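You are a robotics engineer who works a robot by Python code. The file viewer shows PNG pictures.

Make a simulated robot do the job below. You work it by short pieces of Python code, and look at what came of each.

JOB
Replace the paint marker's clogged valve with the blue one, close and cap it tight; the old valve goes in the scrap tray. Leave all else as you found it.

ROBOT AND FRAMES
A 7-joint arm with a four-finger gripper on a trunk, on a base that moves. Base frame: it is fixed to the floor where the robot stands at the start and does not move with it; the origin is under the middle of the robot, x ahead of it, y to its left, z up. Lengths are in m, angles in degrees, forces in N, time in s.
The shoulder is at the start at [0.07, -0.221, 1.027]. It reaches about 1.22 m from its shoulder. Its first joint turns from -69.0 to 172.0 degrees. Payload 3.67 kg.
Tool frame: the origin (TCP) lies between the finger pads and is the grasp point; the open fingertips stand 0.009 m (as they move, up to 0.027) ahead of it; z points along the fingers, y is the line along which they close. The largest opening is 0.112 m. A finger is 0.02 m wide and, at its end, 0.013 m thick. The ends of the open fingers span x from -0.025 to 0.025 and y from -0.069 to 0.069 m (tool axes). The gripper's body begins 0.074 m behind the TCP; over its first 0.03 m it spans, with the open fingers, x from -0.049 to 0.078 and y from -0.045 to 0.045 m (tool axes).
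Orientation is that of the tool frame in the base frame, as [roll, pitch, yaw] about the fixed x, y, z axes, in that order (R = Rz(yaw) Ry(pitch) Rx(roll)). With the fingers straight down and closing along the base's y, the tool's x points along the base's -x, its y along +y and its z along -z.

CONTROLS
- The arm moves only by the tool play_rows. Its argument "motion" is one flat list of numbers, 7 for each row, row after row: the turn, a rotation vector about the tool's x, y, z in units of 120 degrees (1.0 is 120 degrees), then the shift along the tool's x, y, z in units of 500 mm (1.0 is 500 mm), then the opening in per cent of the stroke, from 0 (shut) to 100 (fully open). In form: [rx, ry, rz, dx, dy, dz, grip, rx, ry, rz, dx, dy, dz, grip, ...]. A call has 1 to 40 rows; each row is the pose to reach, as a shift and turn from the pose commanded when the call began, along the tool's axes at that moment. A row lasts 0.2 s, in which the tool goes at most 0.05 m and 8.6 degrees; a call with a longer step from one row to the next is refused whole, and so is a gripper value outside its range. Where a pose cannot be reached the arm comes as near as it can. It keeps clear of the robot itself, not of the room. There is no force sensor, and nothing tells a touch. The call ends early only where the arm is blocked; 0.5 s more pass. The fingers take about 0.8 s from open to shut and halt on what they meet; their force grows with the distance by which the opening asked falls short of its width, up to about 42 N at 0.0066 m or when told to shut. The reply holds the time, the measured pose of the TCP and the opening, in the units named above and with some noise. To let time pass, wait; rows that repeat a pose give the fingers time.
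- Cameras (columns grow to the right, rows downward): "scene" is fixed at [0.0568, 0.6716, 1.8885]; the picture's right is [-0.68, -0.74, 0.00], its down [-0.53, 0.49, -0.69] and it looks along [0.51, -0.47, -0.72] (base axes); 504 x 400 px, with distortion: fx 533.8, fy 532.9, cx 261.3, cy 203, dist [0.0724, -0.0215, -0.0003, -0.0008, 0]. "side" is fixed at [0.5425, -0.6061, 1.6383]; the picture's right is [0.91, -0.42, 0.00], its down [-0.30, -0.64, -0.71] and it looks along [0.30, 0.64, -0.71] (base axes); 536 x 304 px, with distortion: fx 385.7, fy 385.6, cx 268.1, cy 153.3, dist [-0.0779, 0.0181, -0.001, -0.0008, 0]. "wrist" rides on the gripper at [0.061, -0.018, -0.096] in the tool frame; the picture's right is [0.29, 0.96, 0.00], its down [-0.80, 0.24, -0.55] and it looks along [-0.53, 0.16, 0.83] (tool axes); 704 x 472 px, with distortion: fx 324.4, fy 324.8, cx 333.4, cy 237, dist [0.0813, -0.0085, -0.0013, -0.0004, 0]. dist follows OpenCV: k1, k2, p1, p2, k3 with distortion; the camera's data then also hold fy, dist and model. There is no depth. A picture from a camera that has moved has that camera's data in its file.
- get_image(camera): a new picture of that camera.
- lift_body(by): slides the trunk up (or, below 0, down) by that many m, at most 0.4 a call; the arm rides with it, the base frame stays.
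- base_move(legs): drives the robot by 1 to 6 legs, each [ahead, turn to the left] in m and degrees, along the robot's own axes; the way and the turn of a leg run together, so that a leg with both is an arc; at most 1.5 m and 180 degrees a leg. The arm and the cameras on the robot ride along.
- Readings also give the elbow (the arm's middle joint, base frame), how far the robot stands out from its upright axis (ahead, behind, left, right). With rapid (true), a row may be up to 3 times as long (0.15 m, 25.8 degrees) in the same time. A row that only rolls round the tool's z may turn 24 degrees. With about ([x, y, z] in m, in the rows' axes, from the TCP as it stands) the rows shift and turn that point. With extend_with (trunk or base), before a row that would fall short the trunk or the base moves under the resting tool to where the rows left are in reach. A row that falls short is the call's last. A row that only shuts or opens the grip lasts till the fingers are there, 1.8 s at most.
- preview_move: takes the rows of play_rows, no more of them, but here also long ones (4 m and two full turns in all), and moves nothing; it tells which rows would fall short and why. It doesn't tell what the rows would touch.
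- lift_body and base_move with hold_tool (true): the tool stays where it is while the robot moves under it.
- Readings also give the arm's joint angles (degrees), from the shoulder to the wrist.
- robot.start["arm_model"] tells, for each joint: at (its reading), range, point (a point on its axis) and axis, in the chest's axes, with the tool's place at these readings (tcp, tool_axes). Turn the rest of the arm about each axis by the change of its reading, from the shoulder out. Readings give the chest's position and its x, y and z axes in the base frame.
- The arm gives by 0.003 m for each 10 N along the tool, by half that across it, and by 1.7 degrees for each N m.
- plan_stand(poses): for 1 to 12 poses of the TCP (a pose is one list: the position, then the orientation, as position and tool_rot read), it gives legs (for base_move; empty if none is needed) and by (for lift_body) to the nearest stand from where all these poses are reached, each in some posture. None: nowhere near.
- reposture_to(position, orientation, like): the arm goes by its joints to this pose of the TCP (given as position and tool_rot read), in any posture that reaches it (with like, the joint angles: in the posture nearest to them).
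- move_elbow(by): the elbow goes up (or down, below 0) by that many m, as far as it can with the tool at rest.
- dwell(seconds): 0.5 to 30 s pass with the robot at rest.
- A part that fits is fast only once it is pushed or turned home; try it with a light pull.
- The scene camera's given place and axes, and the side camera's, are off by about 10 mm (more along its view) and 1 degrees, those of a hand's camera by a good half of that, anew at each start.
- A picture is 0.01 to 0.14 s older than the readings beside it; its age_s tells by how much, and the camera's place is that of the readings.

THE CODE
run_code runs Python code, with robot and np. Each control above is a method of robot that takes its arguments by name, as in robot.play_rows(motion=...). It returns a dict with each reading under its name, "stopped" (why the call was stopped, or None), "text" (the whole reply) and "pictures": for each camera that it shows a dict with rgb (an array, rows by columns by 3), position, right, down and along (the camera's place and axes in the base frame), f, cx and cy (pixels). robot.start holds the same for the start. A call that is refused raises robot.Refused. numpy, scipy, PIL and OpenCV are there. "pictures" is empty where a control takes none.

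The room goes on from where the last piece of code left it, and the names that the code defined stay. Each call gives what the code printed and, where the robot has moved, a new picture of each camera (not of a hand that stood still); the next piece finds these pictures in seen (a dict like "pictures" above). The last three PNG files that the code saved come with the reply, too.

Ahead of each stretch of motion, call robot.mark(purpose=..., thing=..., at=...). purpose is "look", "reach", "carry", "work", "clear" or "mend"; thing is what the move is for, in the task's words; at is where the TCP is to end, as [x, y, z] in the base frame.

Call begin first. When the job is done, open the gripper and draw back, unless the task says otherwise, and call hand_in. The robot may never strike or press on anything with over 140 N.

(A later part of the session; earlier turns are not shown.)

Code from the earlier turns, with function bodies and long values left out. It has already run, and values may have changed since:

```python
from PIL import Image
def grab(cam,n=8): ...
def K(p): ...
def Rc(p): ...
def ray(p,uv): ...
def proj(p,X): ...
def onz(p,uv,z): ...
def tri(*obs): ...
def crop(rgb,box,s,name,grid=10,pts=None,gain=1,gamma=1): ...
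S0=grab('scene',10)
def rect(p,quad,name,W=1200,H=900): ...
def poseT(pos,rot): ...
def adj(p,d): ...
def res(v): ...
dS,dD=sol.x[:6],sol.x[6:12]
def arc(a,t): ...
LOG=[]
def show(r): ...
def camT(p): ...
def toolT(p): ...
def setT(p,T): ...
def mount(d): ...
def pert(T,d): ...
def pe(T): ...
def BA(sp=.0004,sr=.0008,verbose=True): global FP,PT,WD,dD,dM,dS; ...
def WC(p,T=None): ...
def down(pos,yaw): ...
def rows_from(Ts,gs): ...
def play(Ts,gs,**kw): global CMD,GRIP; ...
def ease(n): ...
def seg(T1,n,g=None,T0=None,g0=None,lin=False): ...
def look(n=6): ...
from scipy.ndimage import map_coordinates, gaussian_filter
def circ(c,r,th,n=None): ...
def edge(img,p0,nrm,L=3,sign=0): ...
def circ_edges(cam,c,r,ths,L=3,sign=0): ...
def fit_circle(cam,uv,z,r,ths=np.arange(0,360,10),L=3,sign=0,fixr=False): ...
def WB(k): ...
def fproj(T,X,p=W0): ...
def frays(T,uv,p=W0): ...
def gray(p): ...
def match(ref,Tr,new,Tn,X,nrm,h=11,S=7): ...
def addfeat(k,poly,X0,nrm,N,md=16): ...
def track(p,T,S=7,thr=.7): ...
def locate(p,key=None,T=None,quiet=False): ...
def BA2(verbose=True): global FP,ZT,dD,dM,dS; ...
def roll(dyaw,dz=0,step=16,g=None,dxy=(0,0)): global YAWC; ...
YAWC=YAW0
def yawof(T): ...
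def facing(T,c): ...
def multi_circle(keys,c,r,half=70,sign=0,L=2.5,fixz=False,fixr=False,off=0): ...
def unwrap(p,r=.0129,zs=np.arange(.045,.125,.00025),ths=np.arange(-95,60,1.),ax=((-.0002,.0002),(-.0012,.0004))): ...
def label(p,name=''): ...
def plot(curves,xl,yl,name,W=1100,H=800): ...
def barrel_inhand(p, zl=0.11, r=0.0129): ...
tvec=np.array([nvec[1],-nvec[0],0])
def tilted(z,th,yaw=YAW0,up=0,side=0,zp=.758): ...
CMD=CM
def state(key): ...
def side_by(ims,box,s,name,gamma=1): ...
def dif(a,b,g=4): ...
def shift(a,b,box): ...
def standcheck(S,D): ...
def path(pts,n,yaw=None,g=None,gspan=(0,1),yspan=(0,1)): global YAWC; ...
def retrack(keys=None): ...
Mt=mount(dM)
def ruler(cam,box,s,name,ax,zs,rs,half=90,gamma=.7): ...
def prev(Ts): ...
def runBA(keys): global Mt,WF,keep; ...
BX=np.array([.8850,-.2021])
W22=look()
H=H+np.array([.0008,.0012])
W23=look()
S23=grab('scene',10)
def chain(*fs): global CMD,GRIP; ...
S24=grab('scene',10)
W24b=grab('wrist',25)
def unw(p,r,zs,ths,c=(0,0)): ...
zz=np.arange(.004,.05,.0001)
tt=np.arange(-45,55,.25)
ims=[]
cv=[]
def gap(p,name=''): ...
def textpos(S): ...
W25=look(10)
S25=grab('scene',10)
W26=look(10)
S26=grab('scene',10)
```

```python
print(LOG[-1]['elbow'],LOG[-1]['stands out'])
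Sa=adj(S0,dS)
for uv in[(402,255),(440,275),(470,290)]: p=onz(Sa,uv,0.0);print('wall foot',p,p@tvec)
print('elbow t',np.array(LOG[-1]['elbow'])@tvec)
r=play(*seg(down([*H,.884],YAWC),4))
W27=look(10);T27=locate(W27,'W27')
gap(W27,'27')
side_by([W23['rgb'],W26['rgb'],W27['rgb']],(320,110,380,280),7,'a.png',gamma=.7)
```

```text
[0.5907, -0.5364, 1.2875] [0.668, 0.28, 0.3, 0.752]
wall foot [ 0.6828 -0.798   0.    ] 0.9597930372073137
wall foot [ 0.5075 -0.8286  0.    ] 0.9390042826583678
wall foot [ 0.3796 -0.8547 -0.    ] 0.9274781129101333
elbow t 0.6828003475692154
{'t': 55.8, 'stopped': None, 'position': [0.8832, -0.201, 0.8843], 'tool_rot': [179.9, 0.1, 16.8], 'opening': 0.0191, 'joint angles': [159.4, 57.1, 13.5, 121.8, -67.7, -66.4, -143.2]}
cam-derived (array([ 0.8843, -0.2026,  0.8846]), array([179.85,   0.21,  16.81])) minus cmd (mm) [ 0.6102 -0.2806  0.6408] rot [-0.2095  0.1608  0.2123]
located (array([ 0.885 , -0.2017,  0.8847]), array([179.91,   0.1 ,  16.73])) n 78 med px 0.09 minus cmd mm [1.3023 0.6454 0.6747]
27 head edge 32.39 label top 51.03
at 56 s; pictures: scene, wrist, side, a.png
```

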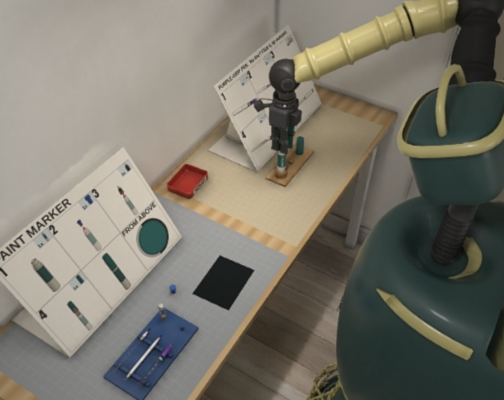

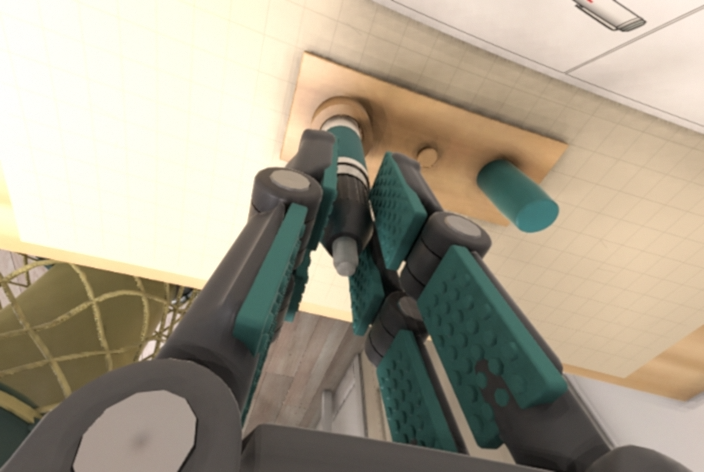

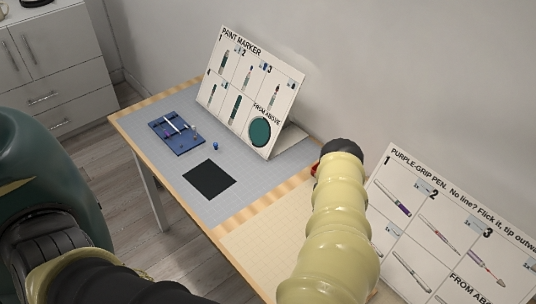

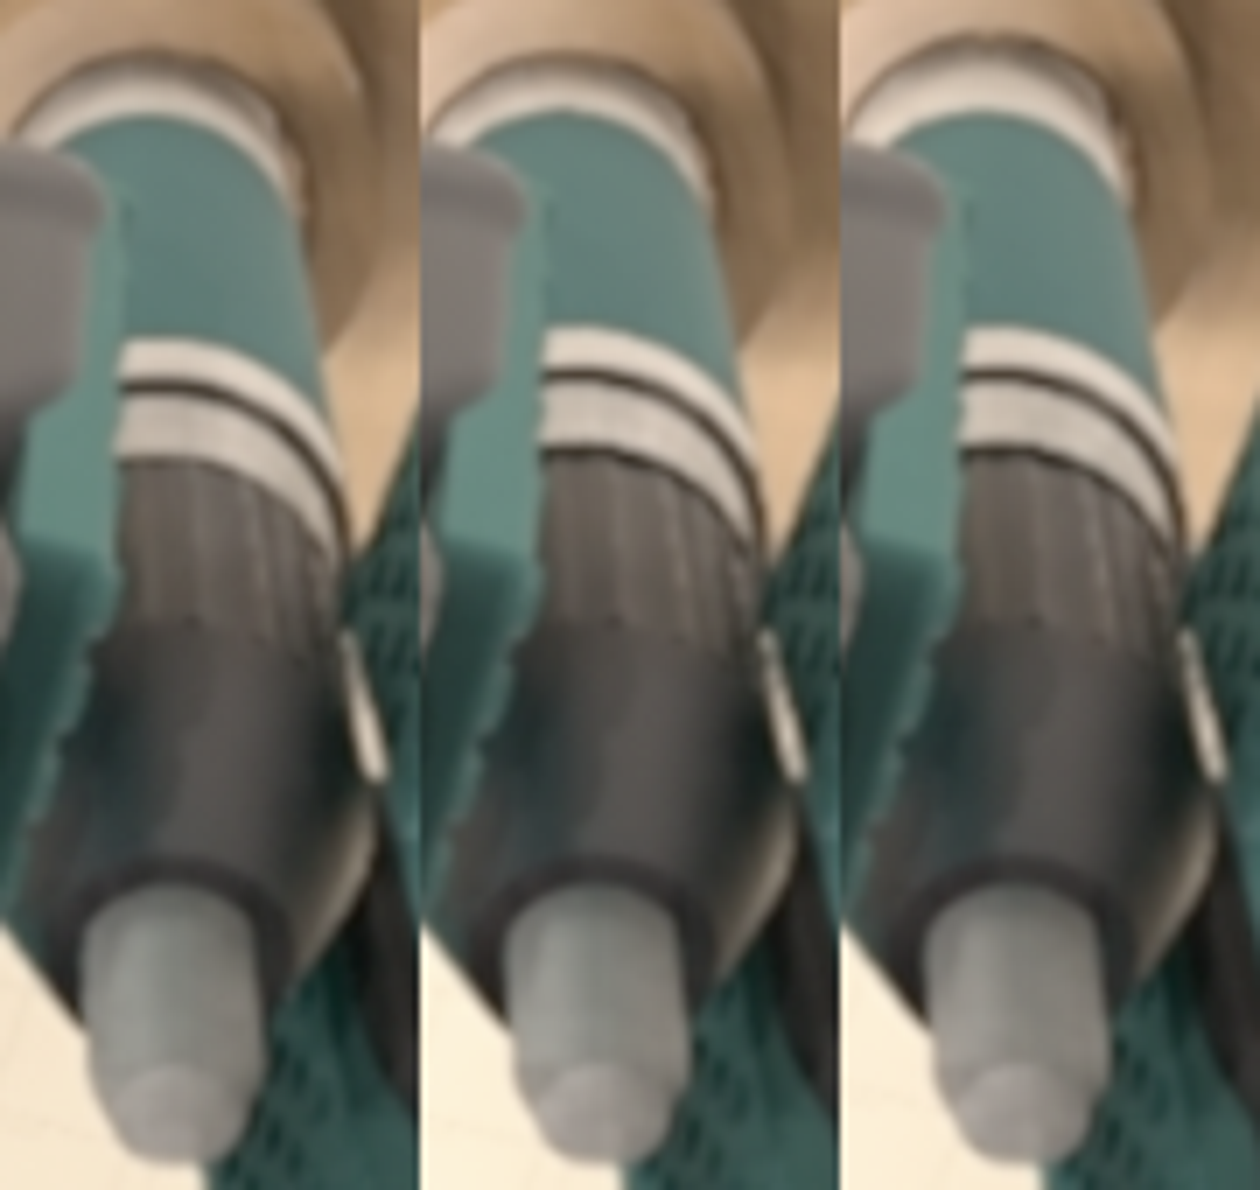

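```python
r=play(*roll(-360,step=18))
W28=look(10);T28=locate(W28,'W28')
gap(W28,'28')
S28=grab('scene',10);side_by([S26['rgb'],S28['rgb']],(268,135,298,180),16,'b.png')
side_by([W27['rgb'],W28['rgb']],(320,110,380,280),7,'a.png',gamma=.7)
```

```text
{'t': 60.5, 'stopped': None, 'position': [0.8845, -0.2007, 0.8841], 'tool_rot': [179.7, 0.2, 16.6], 'opening': 0.0191, 'joint angles': [146.8, -11.8, -33.9, 121.6, 40.8, -42.6, 122.8]}
cam-derived (array([ 0.8839, -0.2019,  0.886 ]), array([179.7 ,   0.29,  16.7 ])) minus cmd (mm) [0.1864 0.4458 1.9749] rot [-0.375   0.1945  0.1022]
located (array([ 0.8856, -0.2015,  0.8849]), array([179.77,   0.23,  16.64])) n 74 med px 0.1 minus cmd mm [1.8905 0.7879 0.9125]
28 head edge 31.77 label top 50.12
at 61 s; pictures: scene, wrist, side, b.png, a.png
```

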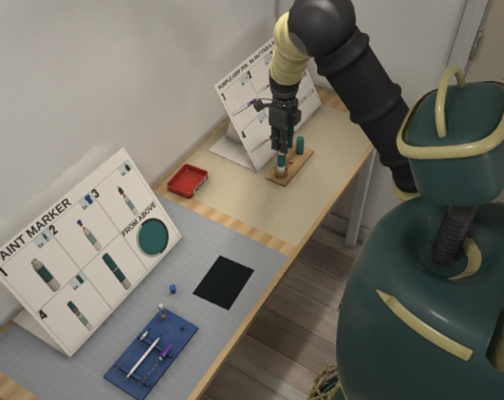

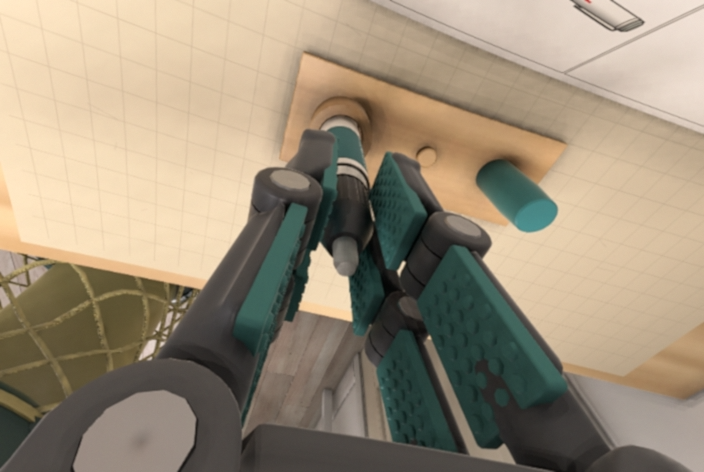

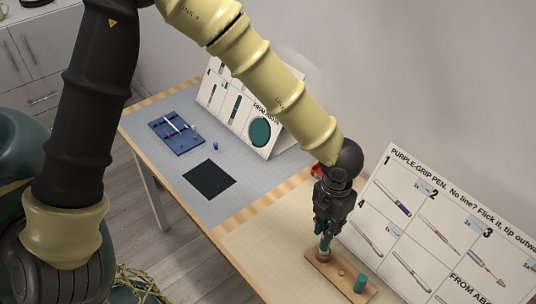

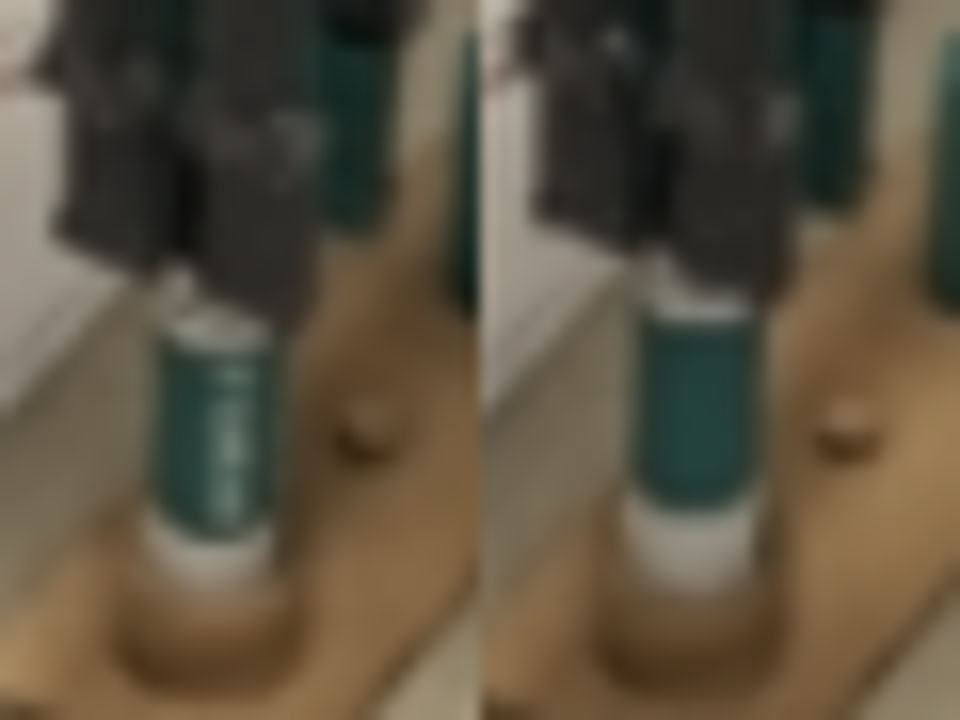

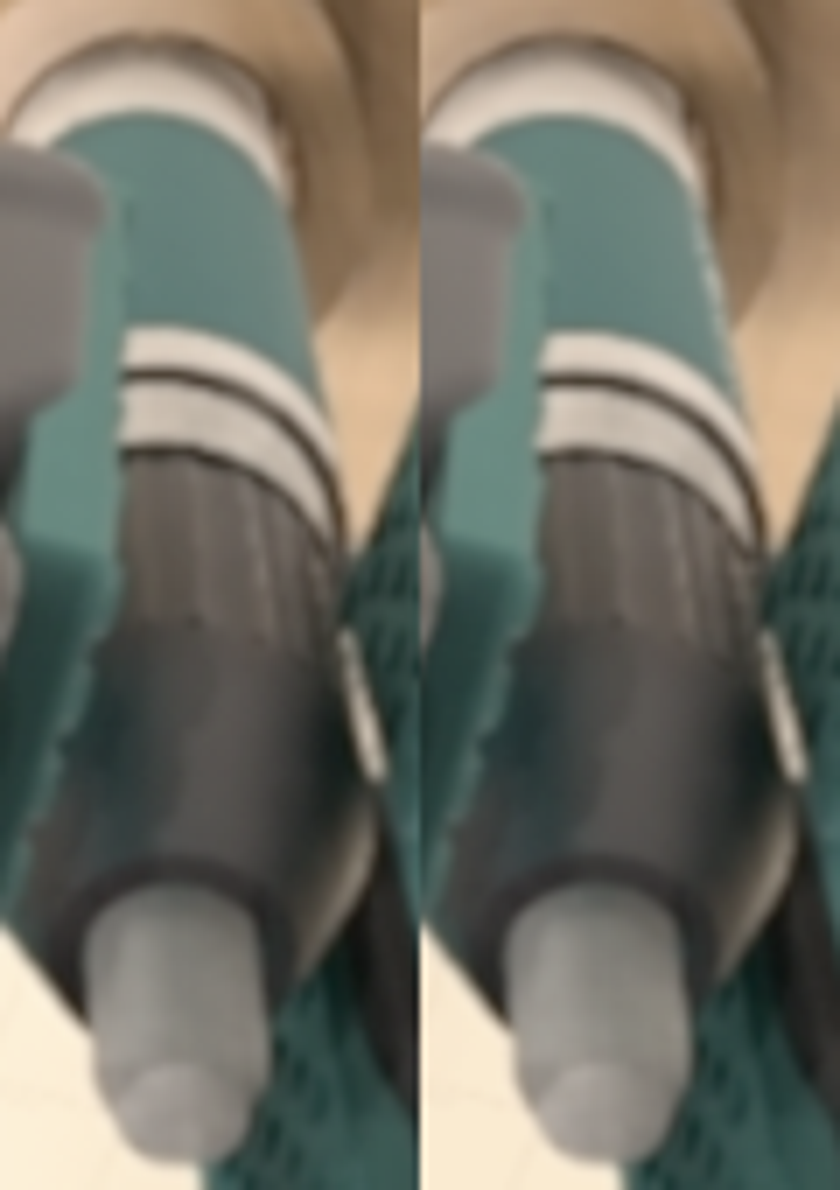

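```python
r=play(*chain(lambda:seg(down([*H,.875],YAWC),3),lambda:roll(270,step=18)))
W29=look(10);T29=locate(W29,'W29')
gap(W29,'29')
S29=grab('scene',10);side_by([S28['rgb'],S29['rgb']],(268,135,298,180),16,'b.png')
side_by([W27['rgb'],W29['rgb']],(320,110,380,280),7,'a.png',gamma=.7)
```

```text
{'t': 64.6, 'stopped': None, 'position': [0.885, -0.2012, 0.8802], 'tool_rot': [179.9, -0.2, -73.4], 'opening': 0.0191, 'joint angles': [161.9, 43.1, 1.9, 121.7, -56.5, -52.6, -61.2]}
cam-derived (array([ 0.8839, -0.202 ,  0.8803]), array([179.97,  -0.21, -73.61])) minus cmd (mm) [0.2181 0.3236 5.3441] rot [-0.2111 -0.0363 -0.2054]
located (array([ 0.8851, -0.2017,  0.8804]), array([179.97,  -0.11, -73.45])) n 30 med px 0.09 minus cmd mm [1.3702 0.5742 5.4251]
29 head edge 33.16 label top 51.9
at 65 s; pictures: scene, wrist, side, b.png, a.png
```

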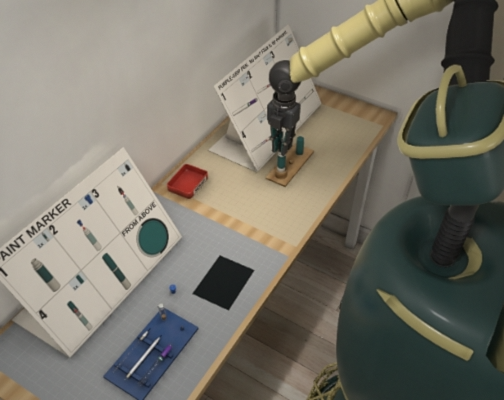

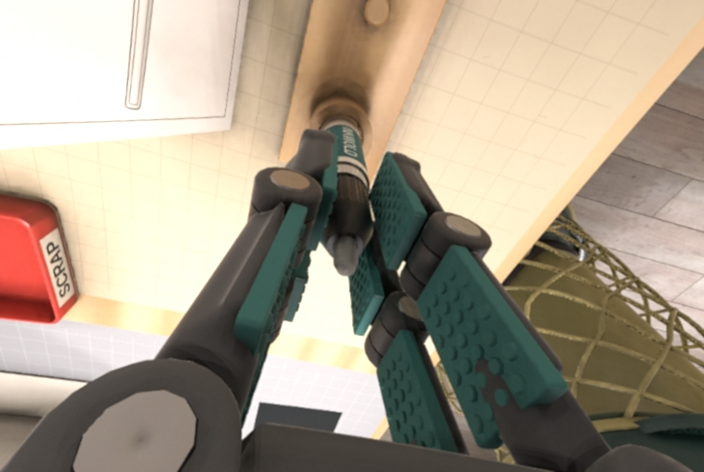

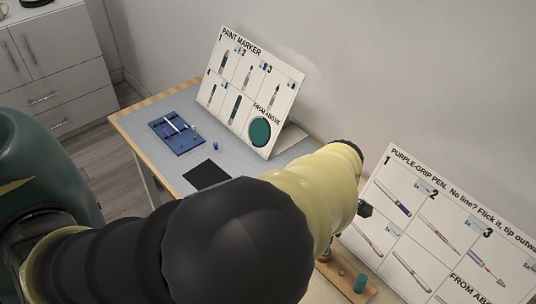

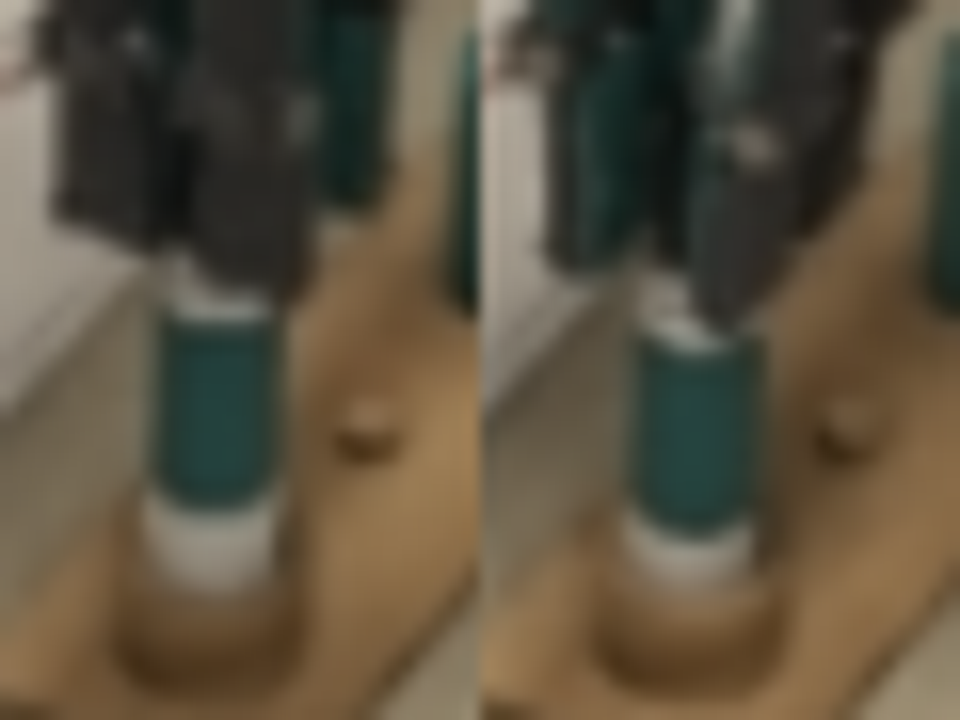

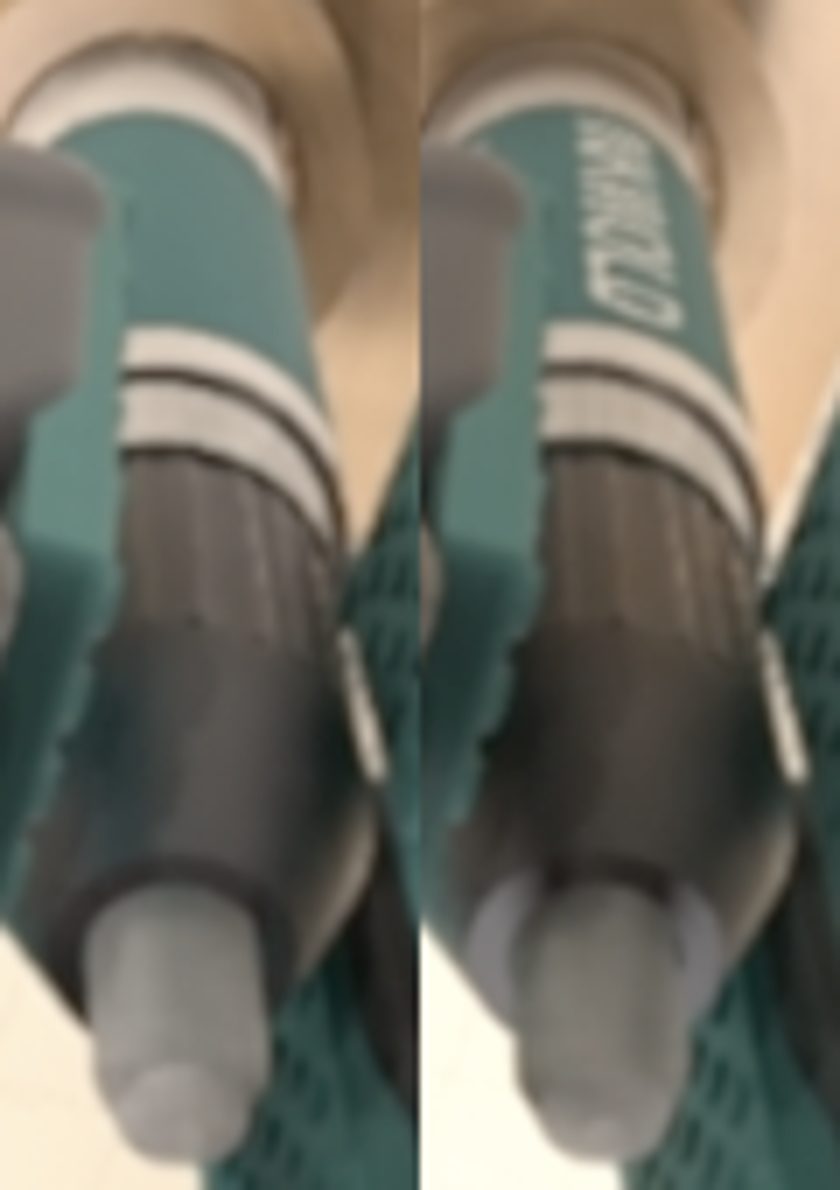

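```python
r=play(*chain(lambda:roll(10,dz=.002,step=5),lambda:roll(90,step=18)))
W30=look(10);T30=locate(W30,'W30')
gap(W30,'30')
side_by([W27['rgb'],W29['rgb'],W30['rgb']],(320,110,380,280),7,'a.png',gamma=.7)
print(r['elbow'])
```

```text
{'t': 66.4, 'stopped': None, 'position': [0.8848, -0.2013, 0.8807], 'tool_rot': [179.9, 0.1, 26.5], 'opening': 0.0191, 'joint angles': [158.6, 58.3, 14.4, 121.8, -68.8, -67.0, -152.5]}
cam-derived (array([ 0.8849, -0.202 ,  0.8819]), array([-180.  ,    0.01,   26.59])) minus cmd (mm) [1.2147 0.2616 4.8701] rot [-0.0007  0.0093 -0.0133]
located (array([ 0.8853, -0.202 ,  0.8809]), array([179.92,  -0.01,  26.5 ])) n 87 med px 0.1 minus cmd mm [1.6013 0.2532 3.9489]
30 head edge 33.73 label top 52.38
[0.5936, -0.5425, 1.2763]
at 66 s; pictures: scene, wrist, side, a.png
```

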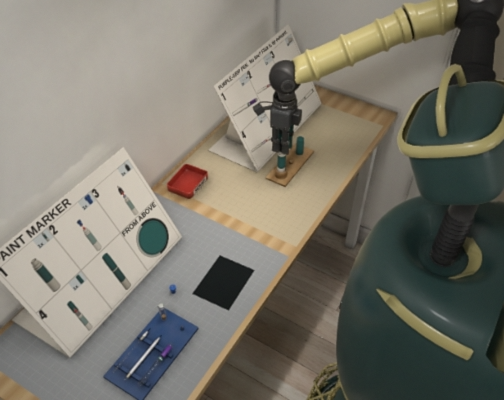

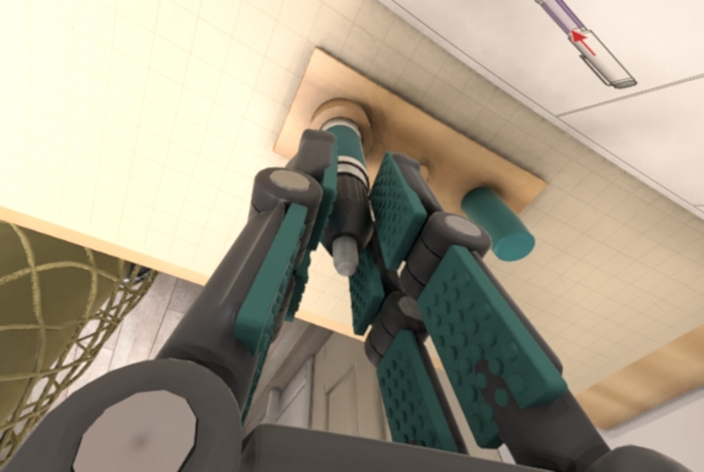

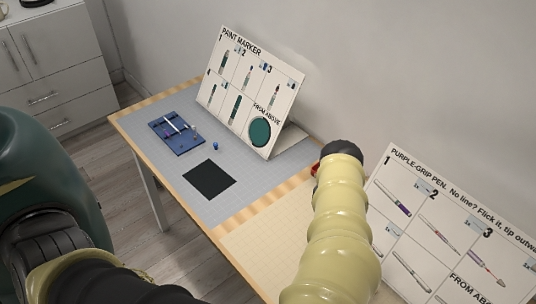

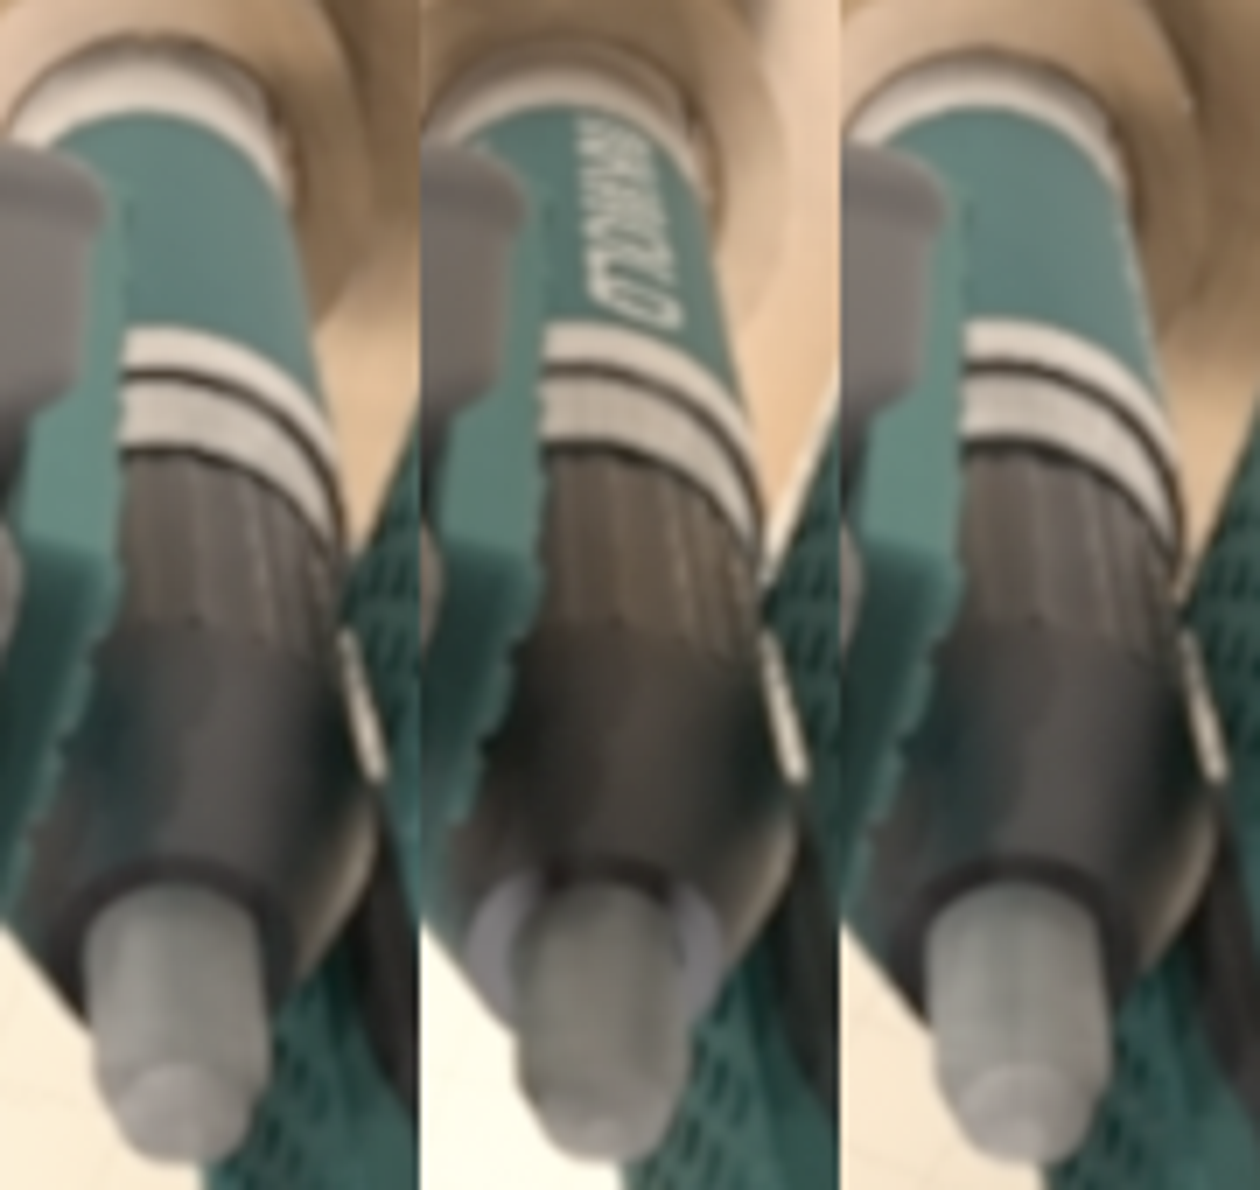

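```python
r=play(*seg(down([*H,.8845],YAWC),4))
W31=look(10);T31=locate(W31,'W31')
gap(W31,'31')
side_by([W30['rgb'],W31['rgb']],(320,110,380,280),7,'a.png',gamma=.7)
```

```text
{'t': 68.3, 'stopped': None, 'position': [0.8855, -0.2015, 0.8845], 'tool_rot': [180.0, 0.3, 26.7], 'opening': 0.0191, 'joint angles': [158.8, 58.0, 14.6, 121.5, -68.1, -67.5, -152.8]}
cam-derived (array([ 0.8855, -0.2019,  0.8853]), array([-179.96,    0.27,   26.59])) minus cmd (mm) [1.8081 0.415  0.8352] rot [-0.0855  0.2555 -0.0073]
located (array([ 0.886 , -0.202 ,  0.8855]), array([-179.94,    0.23,   26.53])) n 87 med px 0.09 minus cmd mm [2.2627 0.3191 0.9696]
31 head edge 33.75 label top 52.34
at 68 s; pictures: scene, wrist, side, a.png
```

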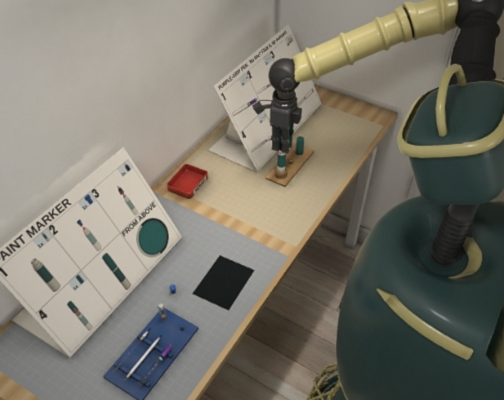

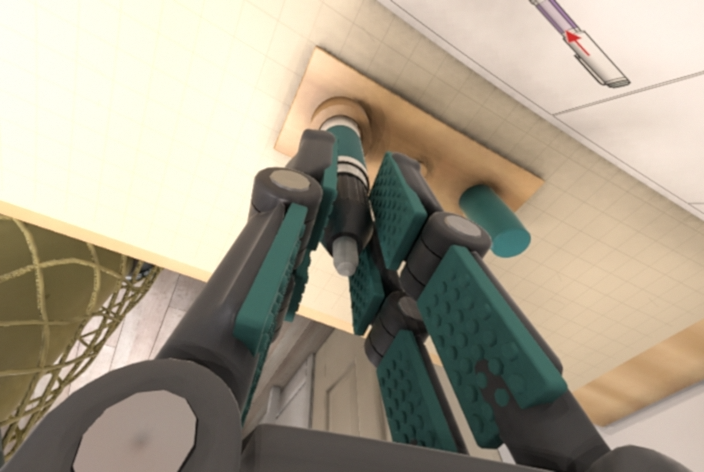

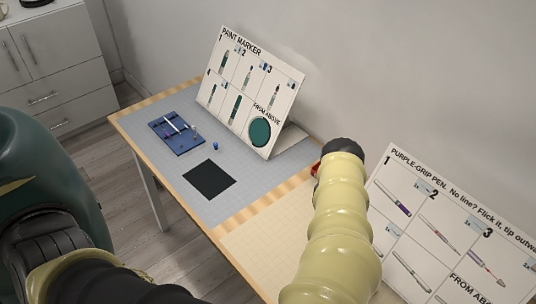

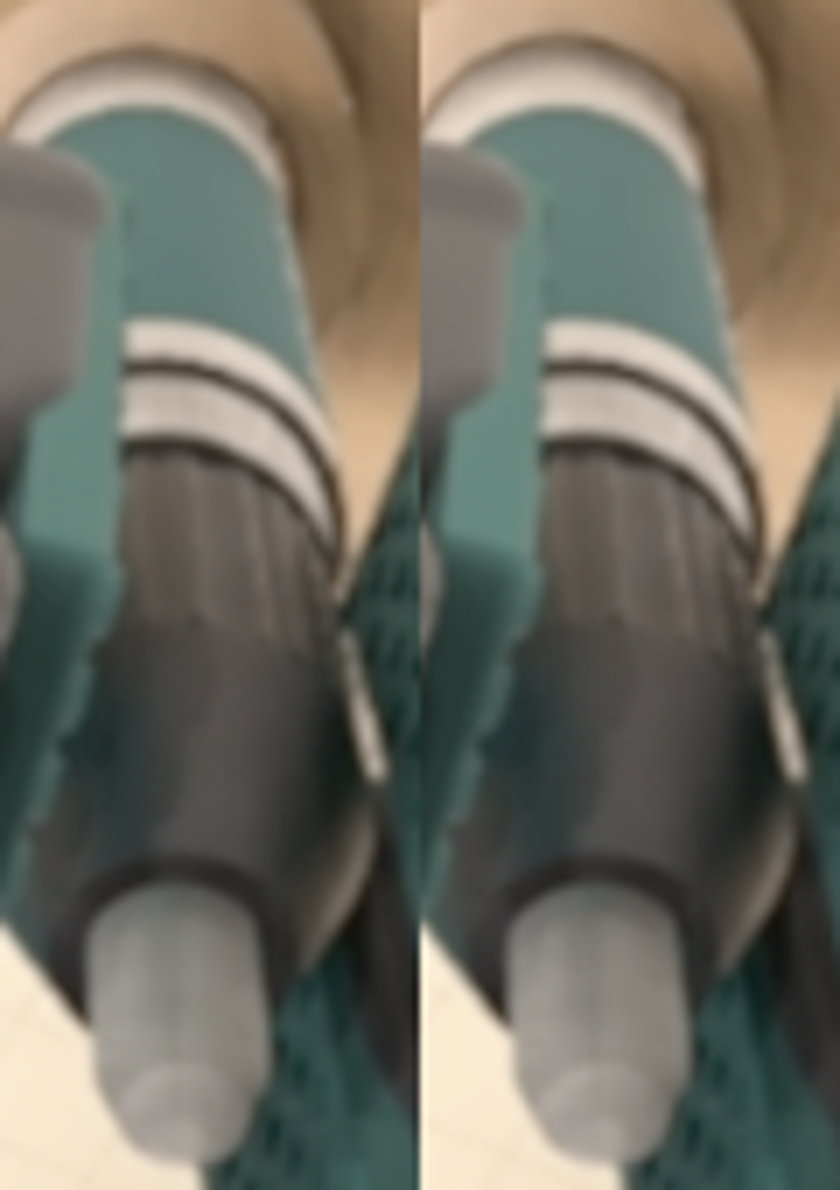

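```python
r=play(*chain(lambda:seg(down([*H,.880],YAWC),2),lambda:([CMD.copy()],[31]),lambda:roll(-350,step=22)))
W32=look(10);T32=locate(W32,'W32')
print(multi_circle(['W32'],[*BX,.835],.0126,half=60,sign=-1,fixz=True,fixr=True)[:3])
ruler(WC(W32,T32),(295,90,405,280),6,'a.png',BX,[.8342,.839,.848,.8513,.8713,.8863],[.0124,.0124,.0105,.0105,.0105,.0055],half=180)
```

```text
{'t': 72.8, 'stopped': None, 'position': [0.8833, -0.1999, 0.8798], 'tool_rot': [-180.0, -0.1, 36.5], 'opening': 0.0342, 'joint angles': [149.2, -7.3, -30.1, 121.8, 34.4, -38.9, 108.5]}
cam-derived (array([ 0.8842, -0.2009,  0.8805]), array([-179.9 ,   -0.22,   36.52])) minus cmd (mm) [0.4627 1.3826 0.4932] rot [ 0.2158 -0.1161 -0.0824]
located (array([ 0.8856, -0.201 ,  0.8806]), array([-179.92,   -0.21,   36.42])) n 68 med px 0.09 minus cmd mm [1.9167 1.2501 0.6081]
(array([ 0.8855, -0.2024,  0.835 ]), np.float64(0.01259999879484597), np.float64(1.7361515395848922e-05))
at 73 s; pictures: scene, wrist, side, a.png
```

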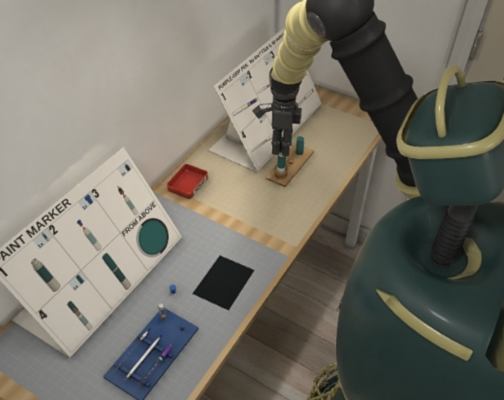

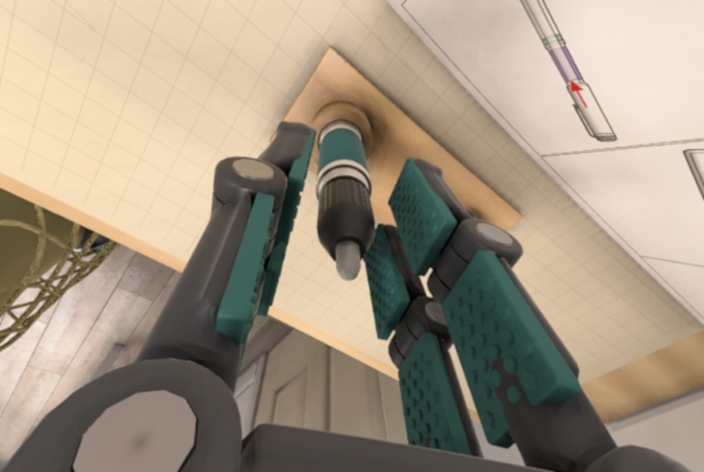

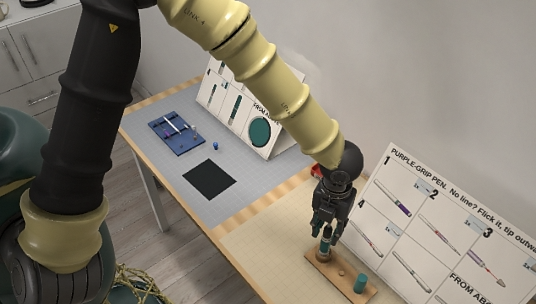

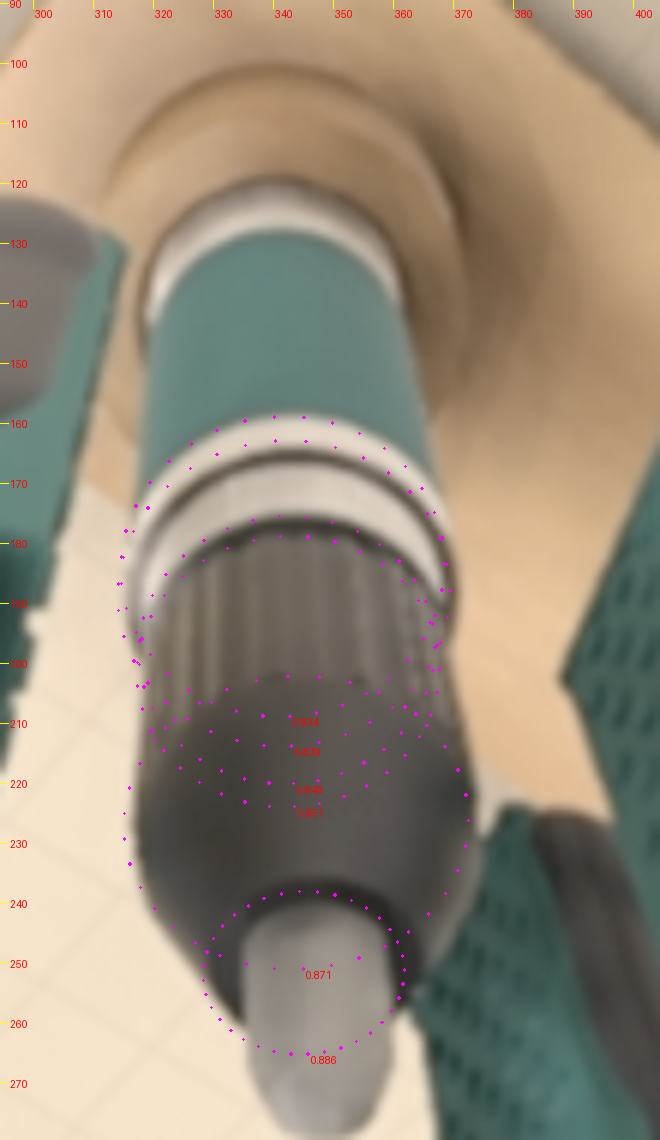

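```python
H=H+np.array([0,-.0008])
T=down([*H,.8804],YAWC)
r=play([T,T],[22,0])
W33=look(8);T33=locate(W33,'W33');gap(W33,'33')
r=play(*chain(lambda:roll(8,dz=-.003,step=4),lambda:roll(162,step=18)))
W34=look(10);T34=locate(W34,'W34');gap(W34,'34')
side_by([W31['rgb'],W33['rgb'],W34['rgb']],(320,110,380,280),7,'a.png',gamma=.7)
```

```text
{'t': 73.8, 'stopped': None, 'position': [0.8834, -0.2011, 0.8803], 'tool_rot': [179.9, -0.1, 36.5], 'opening': 0.0187, 'joint angles': [149.3, -7.3, -30.2, 121.9, 34.3, -38.8, 108.4]}
cam-derived (array([ 0.8842, -0.2026,  0.8819]), array([179.93,  -0.2 ,  36.53])) minus cmd (mm) [0.521  0.5224 1.4685] rot [ 0.0663 -0.2031 -0.068 ]
located (array([ 0.8849, -0.202 ,  0.8812]), array([-179.95,   -0.23,   36.46])) n 78 med px 0.11 minus cmd mm [1.2016 1.0947 0.8168]
33 head edge 33.69 label top 52.12
{'t': 76.4, 'stopped': None, 'position': [0.8835, -0.2004, 0.8804], 'tool_rot': [-179.8, 0.0, -153.4], 'opening': 0.0187, 'joint angles': [160.9, 25.7, -8.7, 121.8, -34.6, -39.2, 0.5]}
cam-derived (array([ 0.8855, -0.2018,  0.8825]), array([-179.83,   -0.08, -153.32])) minus cmd (mm) [1.8051 1.2956 5.1209] rot [-0.1912 -0.0055  0.0838]
located (array([ 0.8848, -0.2018,  0.882 ]), array([-179.82,   -0.05, -153.62])) n 78 med px 0.09 minus cmd mm [1.0679 1.3015 4.6141]
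34 head edge 34.56 label top 53.07
at 76 s; pictures: scene, wrist, side, a.png
```

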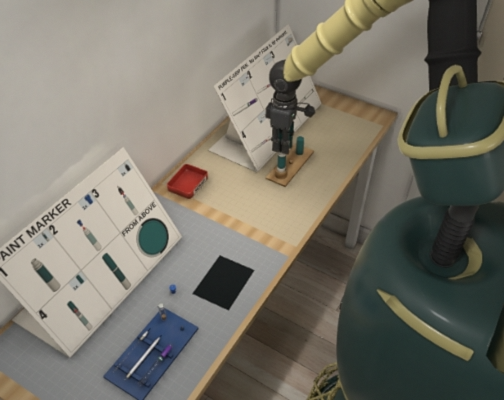

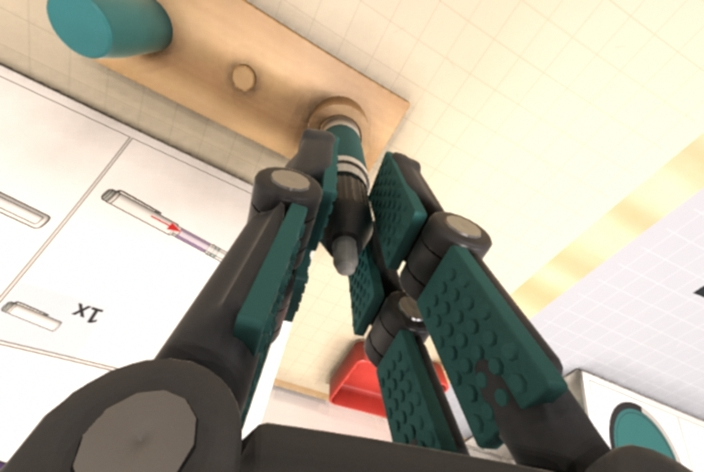

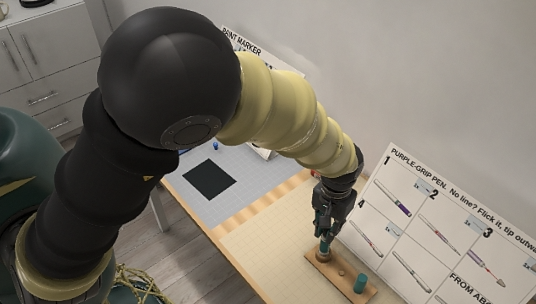

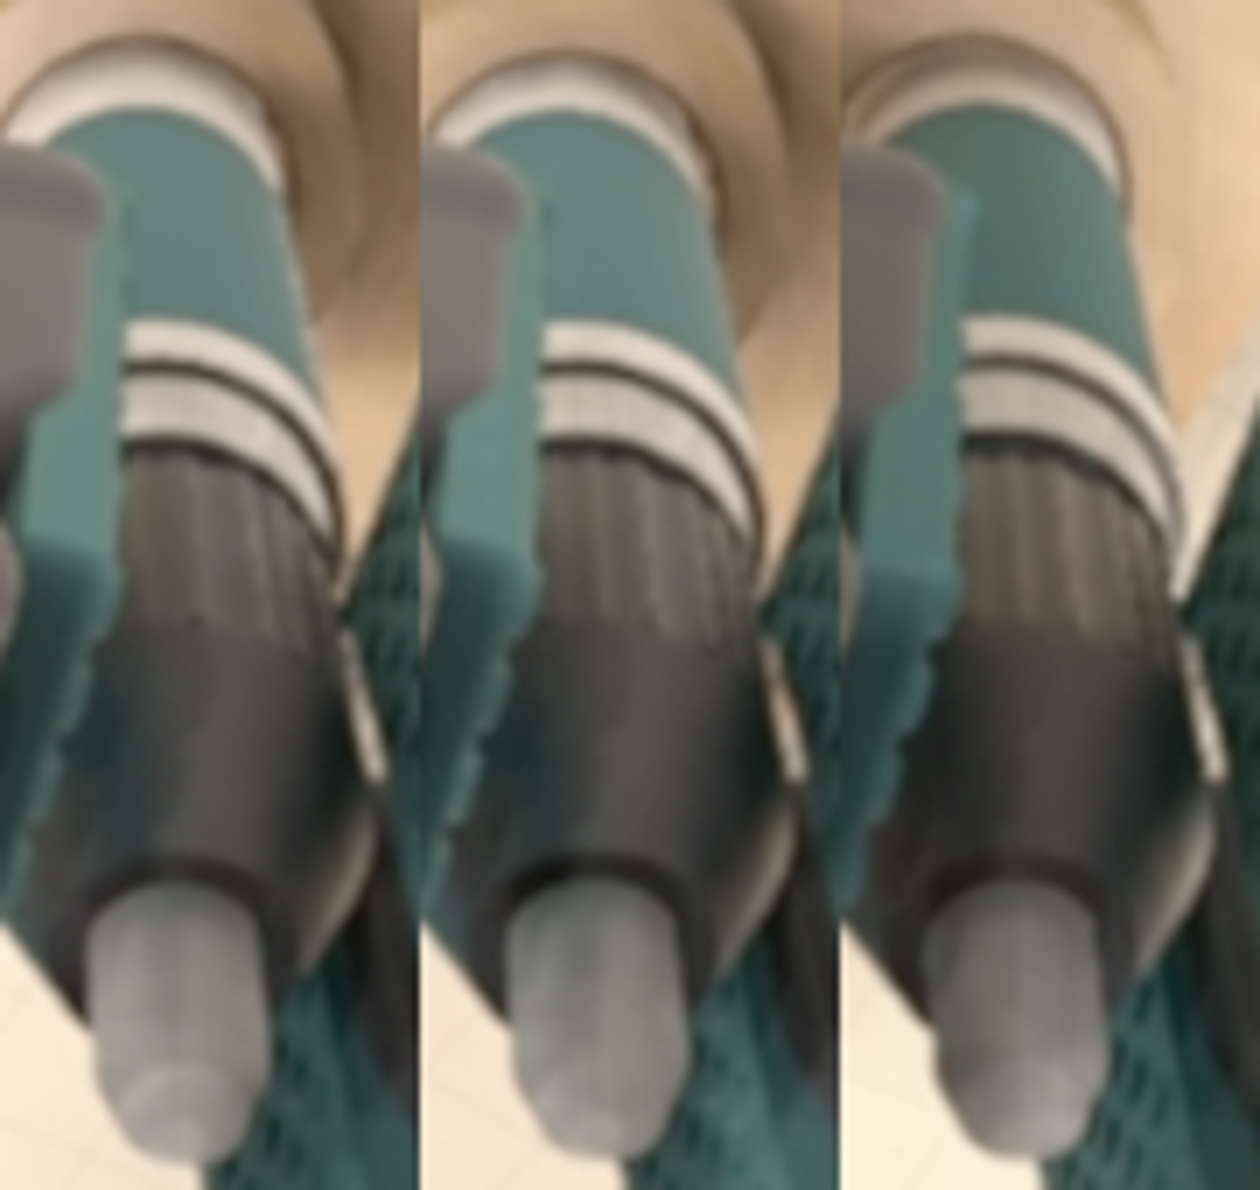

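```python
r=play(*chain(lambda:roll(8,dz=.001,step=4),lambda:roll(182,step=18.2)))
W35=look(10);T35=locate(W35,'W35');gap(W35,'35')
side_by([W33['rgb'],W34['rgb'],W35['rgb']],(320,110,380,280),7,'a.png',gamma=.7)
```

```text
{'t': 79.3, 'stopped': None, 'position': [0.8846, -0.2008, 0.8828], 'tool_rot': [-179.9, -0.1, 36.5], 'opening': 0.0187, 'joint angles': [157.5, 61.0, 17.6, 121.7, -70.3, -70.1, -161.5]}
cam-derived (array([ 0.8845, -0.2024,  0.8829]), array([-179.98,   -0.22,   36.39])) minus cmd (mm) [0.8322 0.6527 4.521 ] rot [ 0.1479 -0.1651 -0.209 ]
located (array([ 0.8853, -0.2021,  0.883 ]), array([-179.91,   -0.17,   36.44])) n 81 med px 0.1 minus cmd mm [1.6207 1.0156 4.6462]
35 head edge 35.27 label top 52.82
at 79 s; pictures: scene, wrist, side, a.png
```

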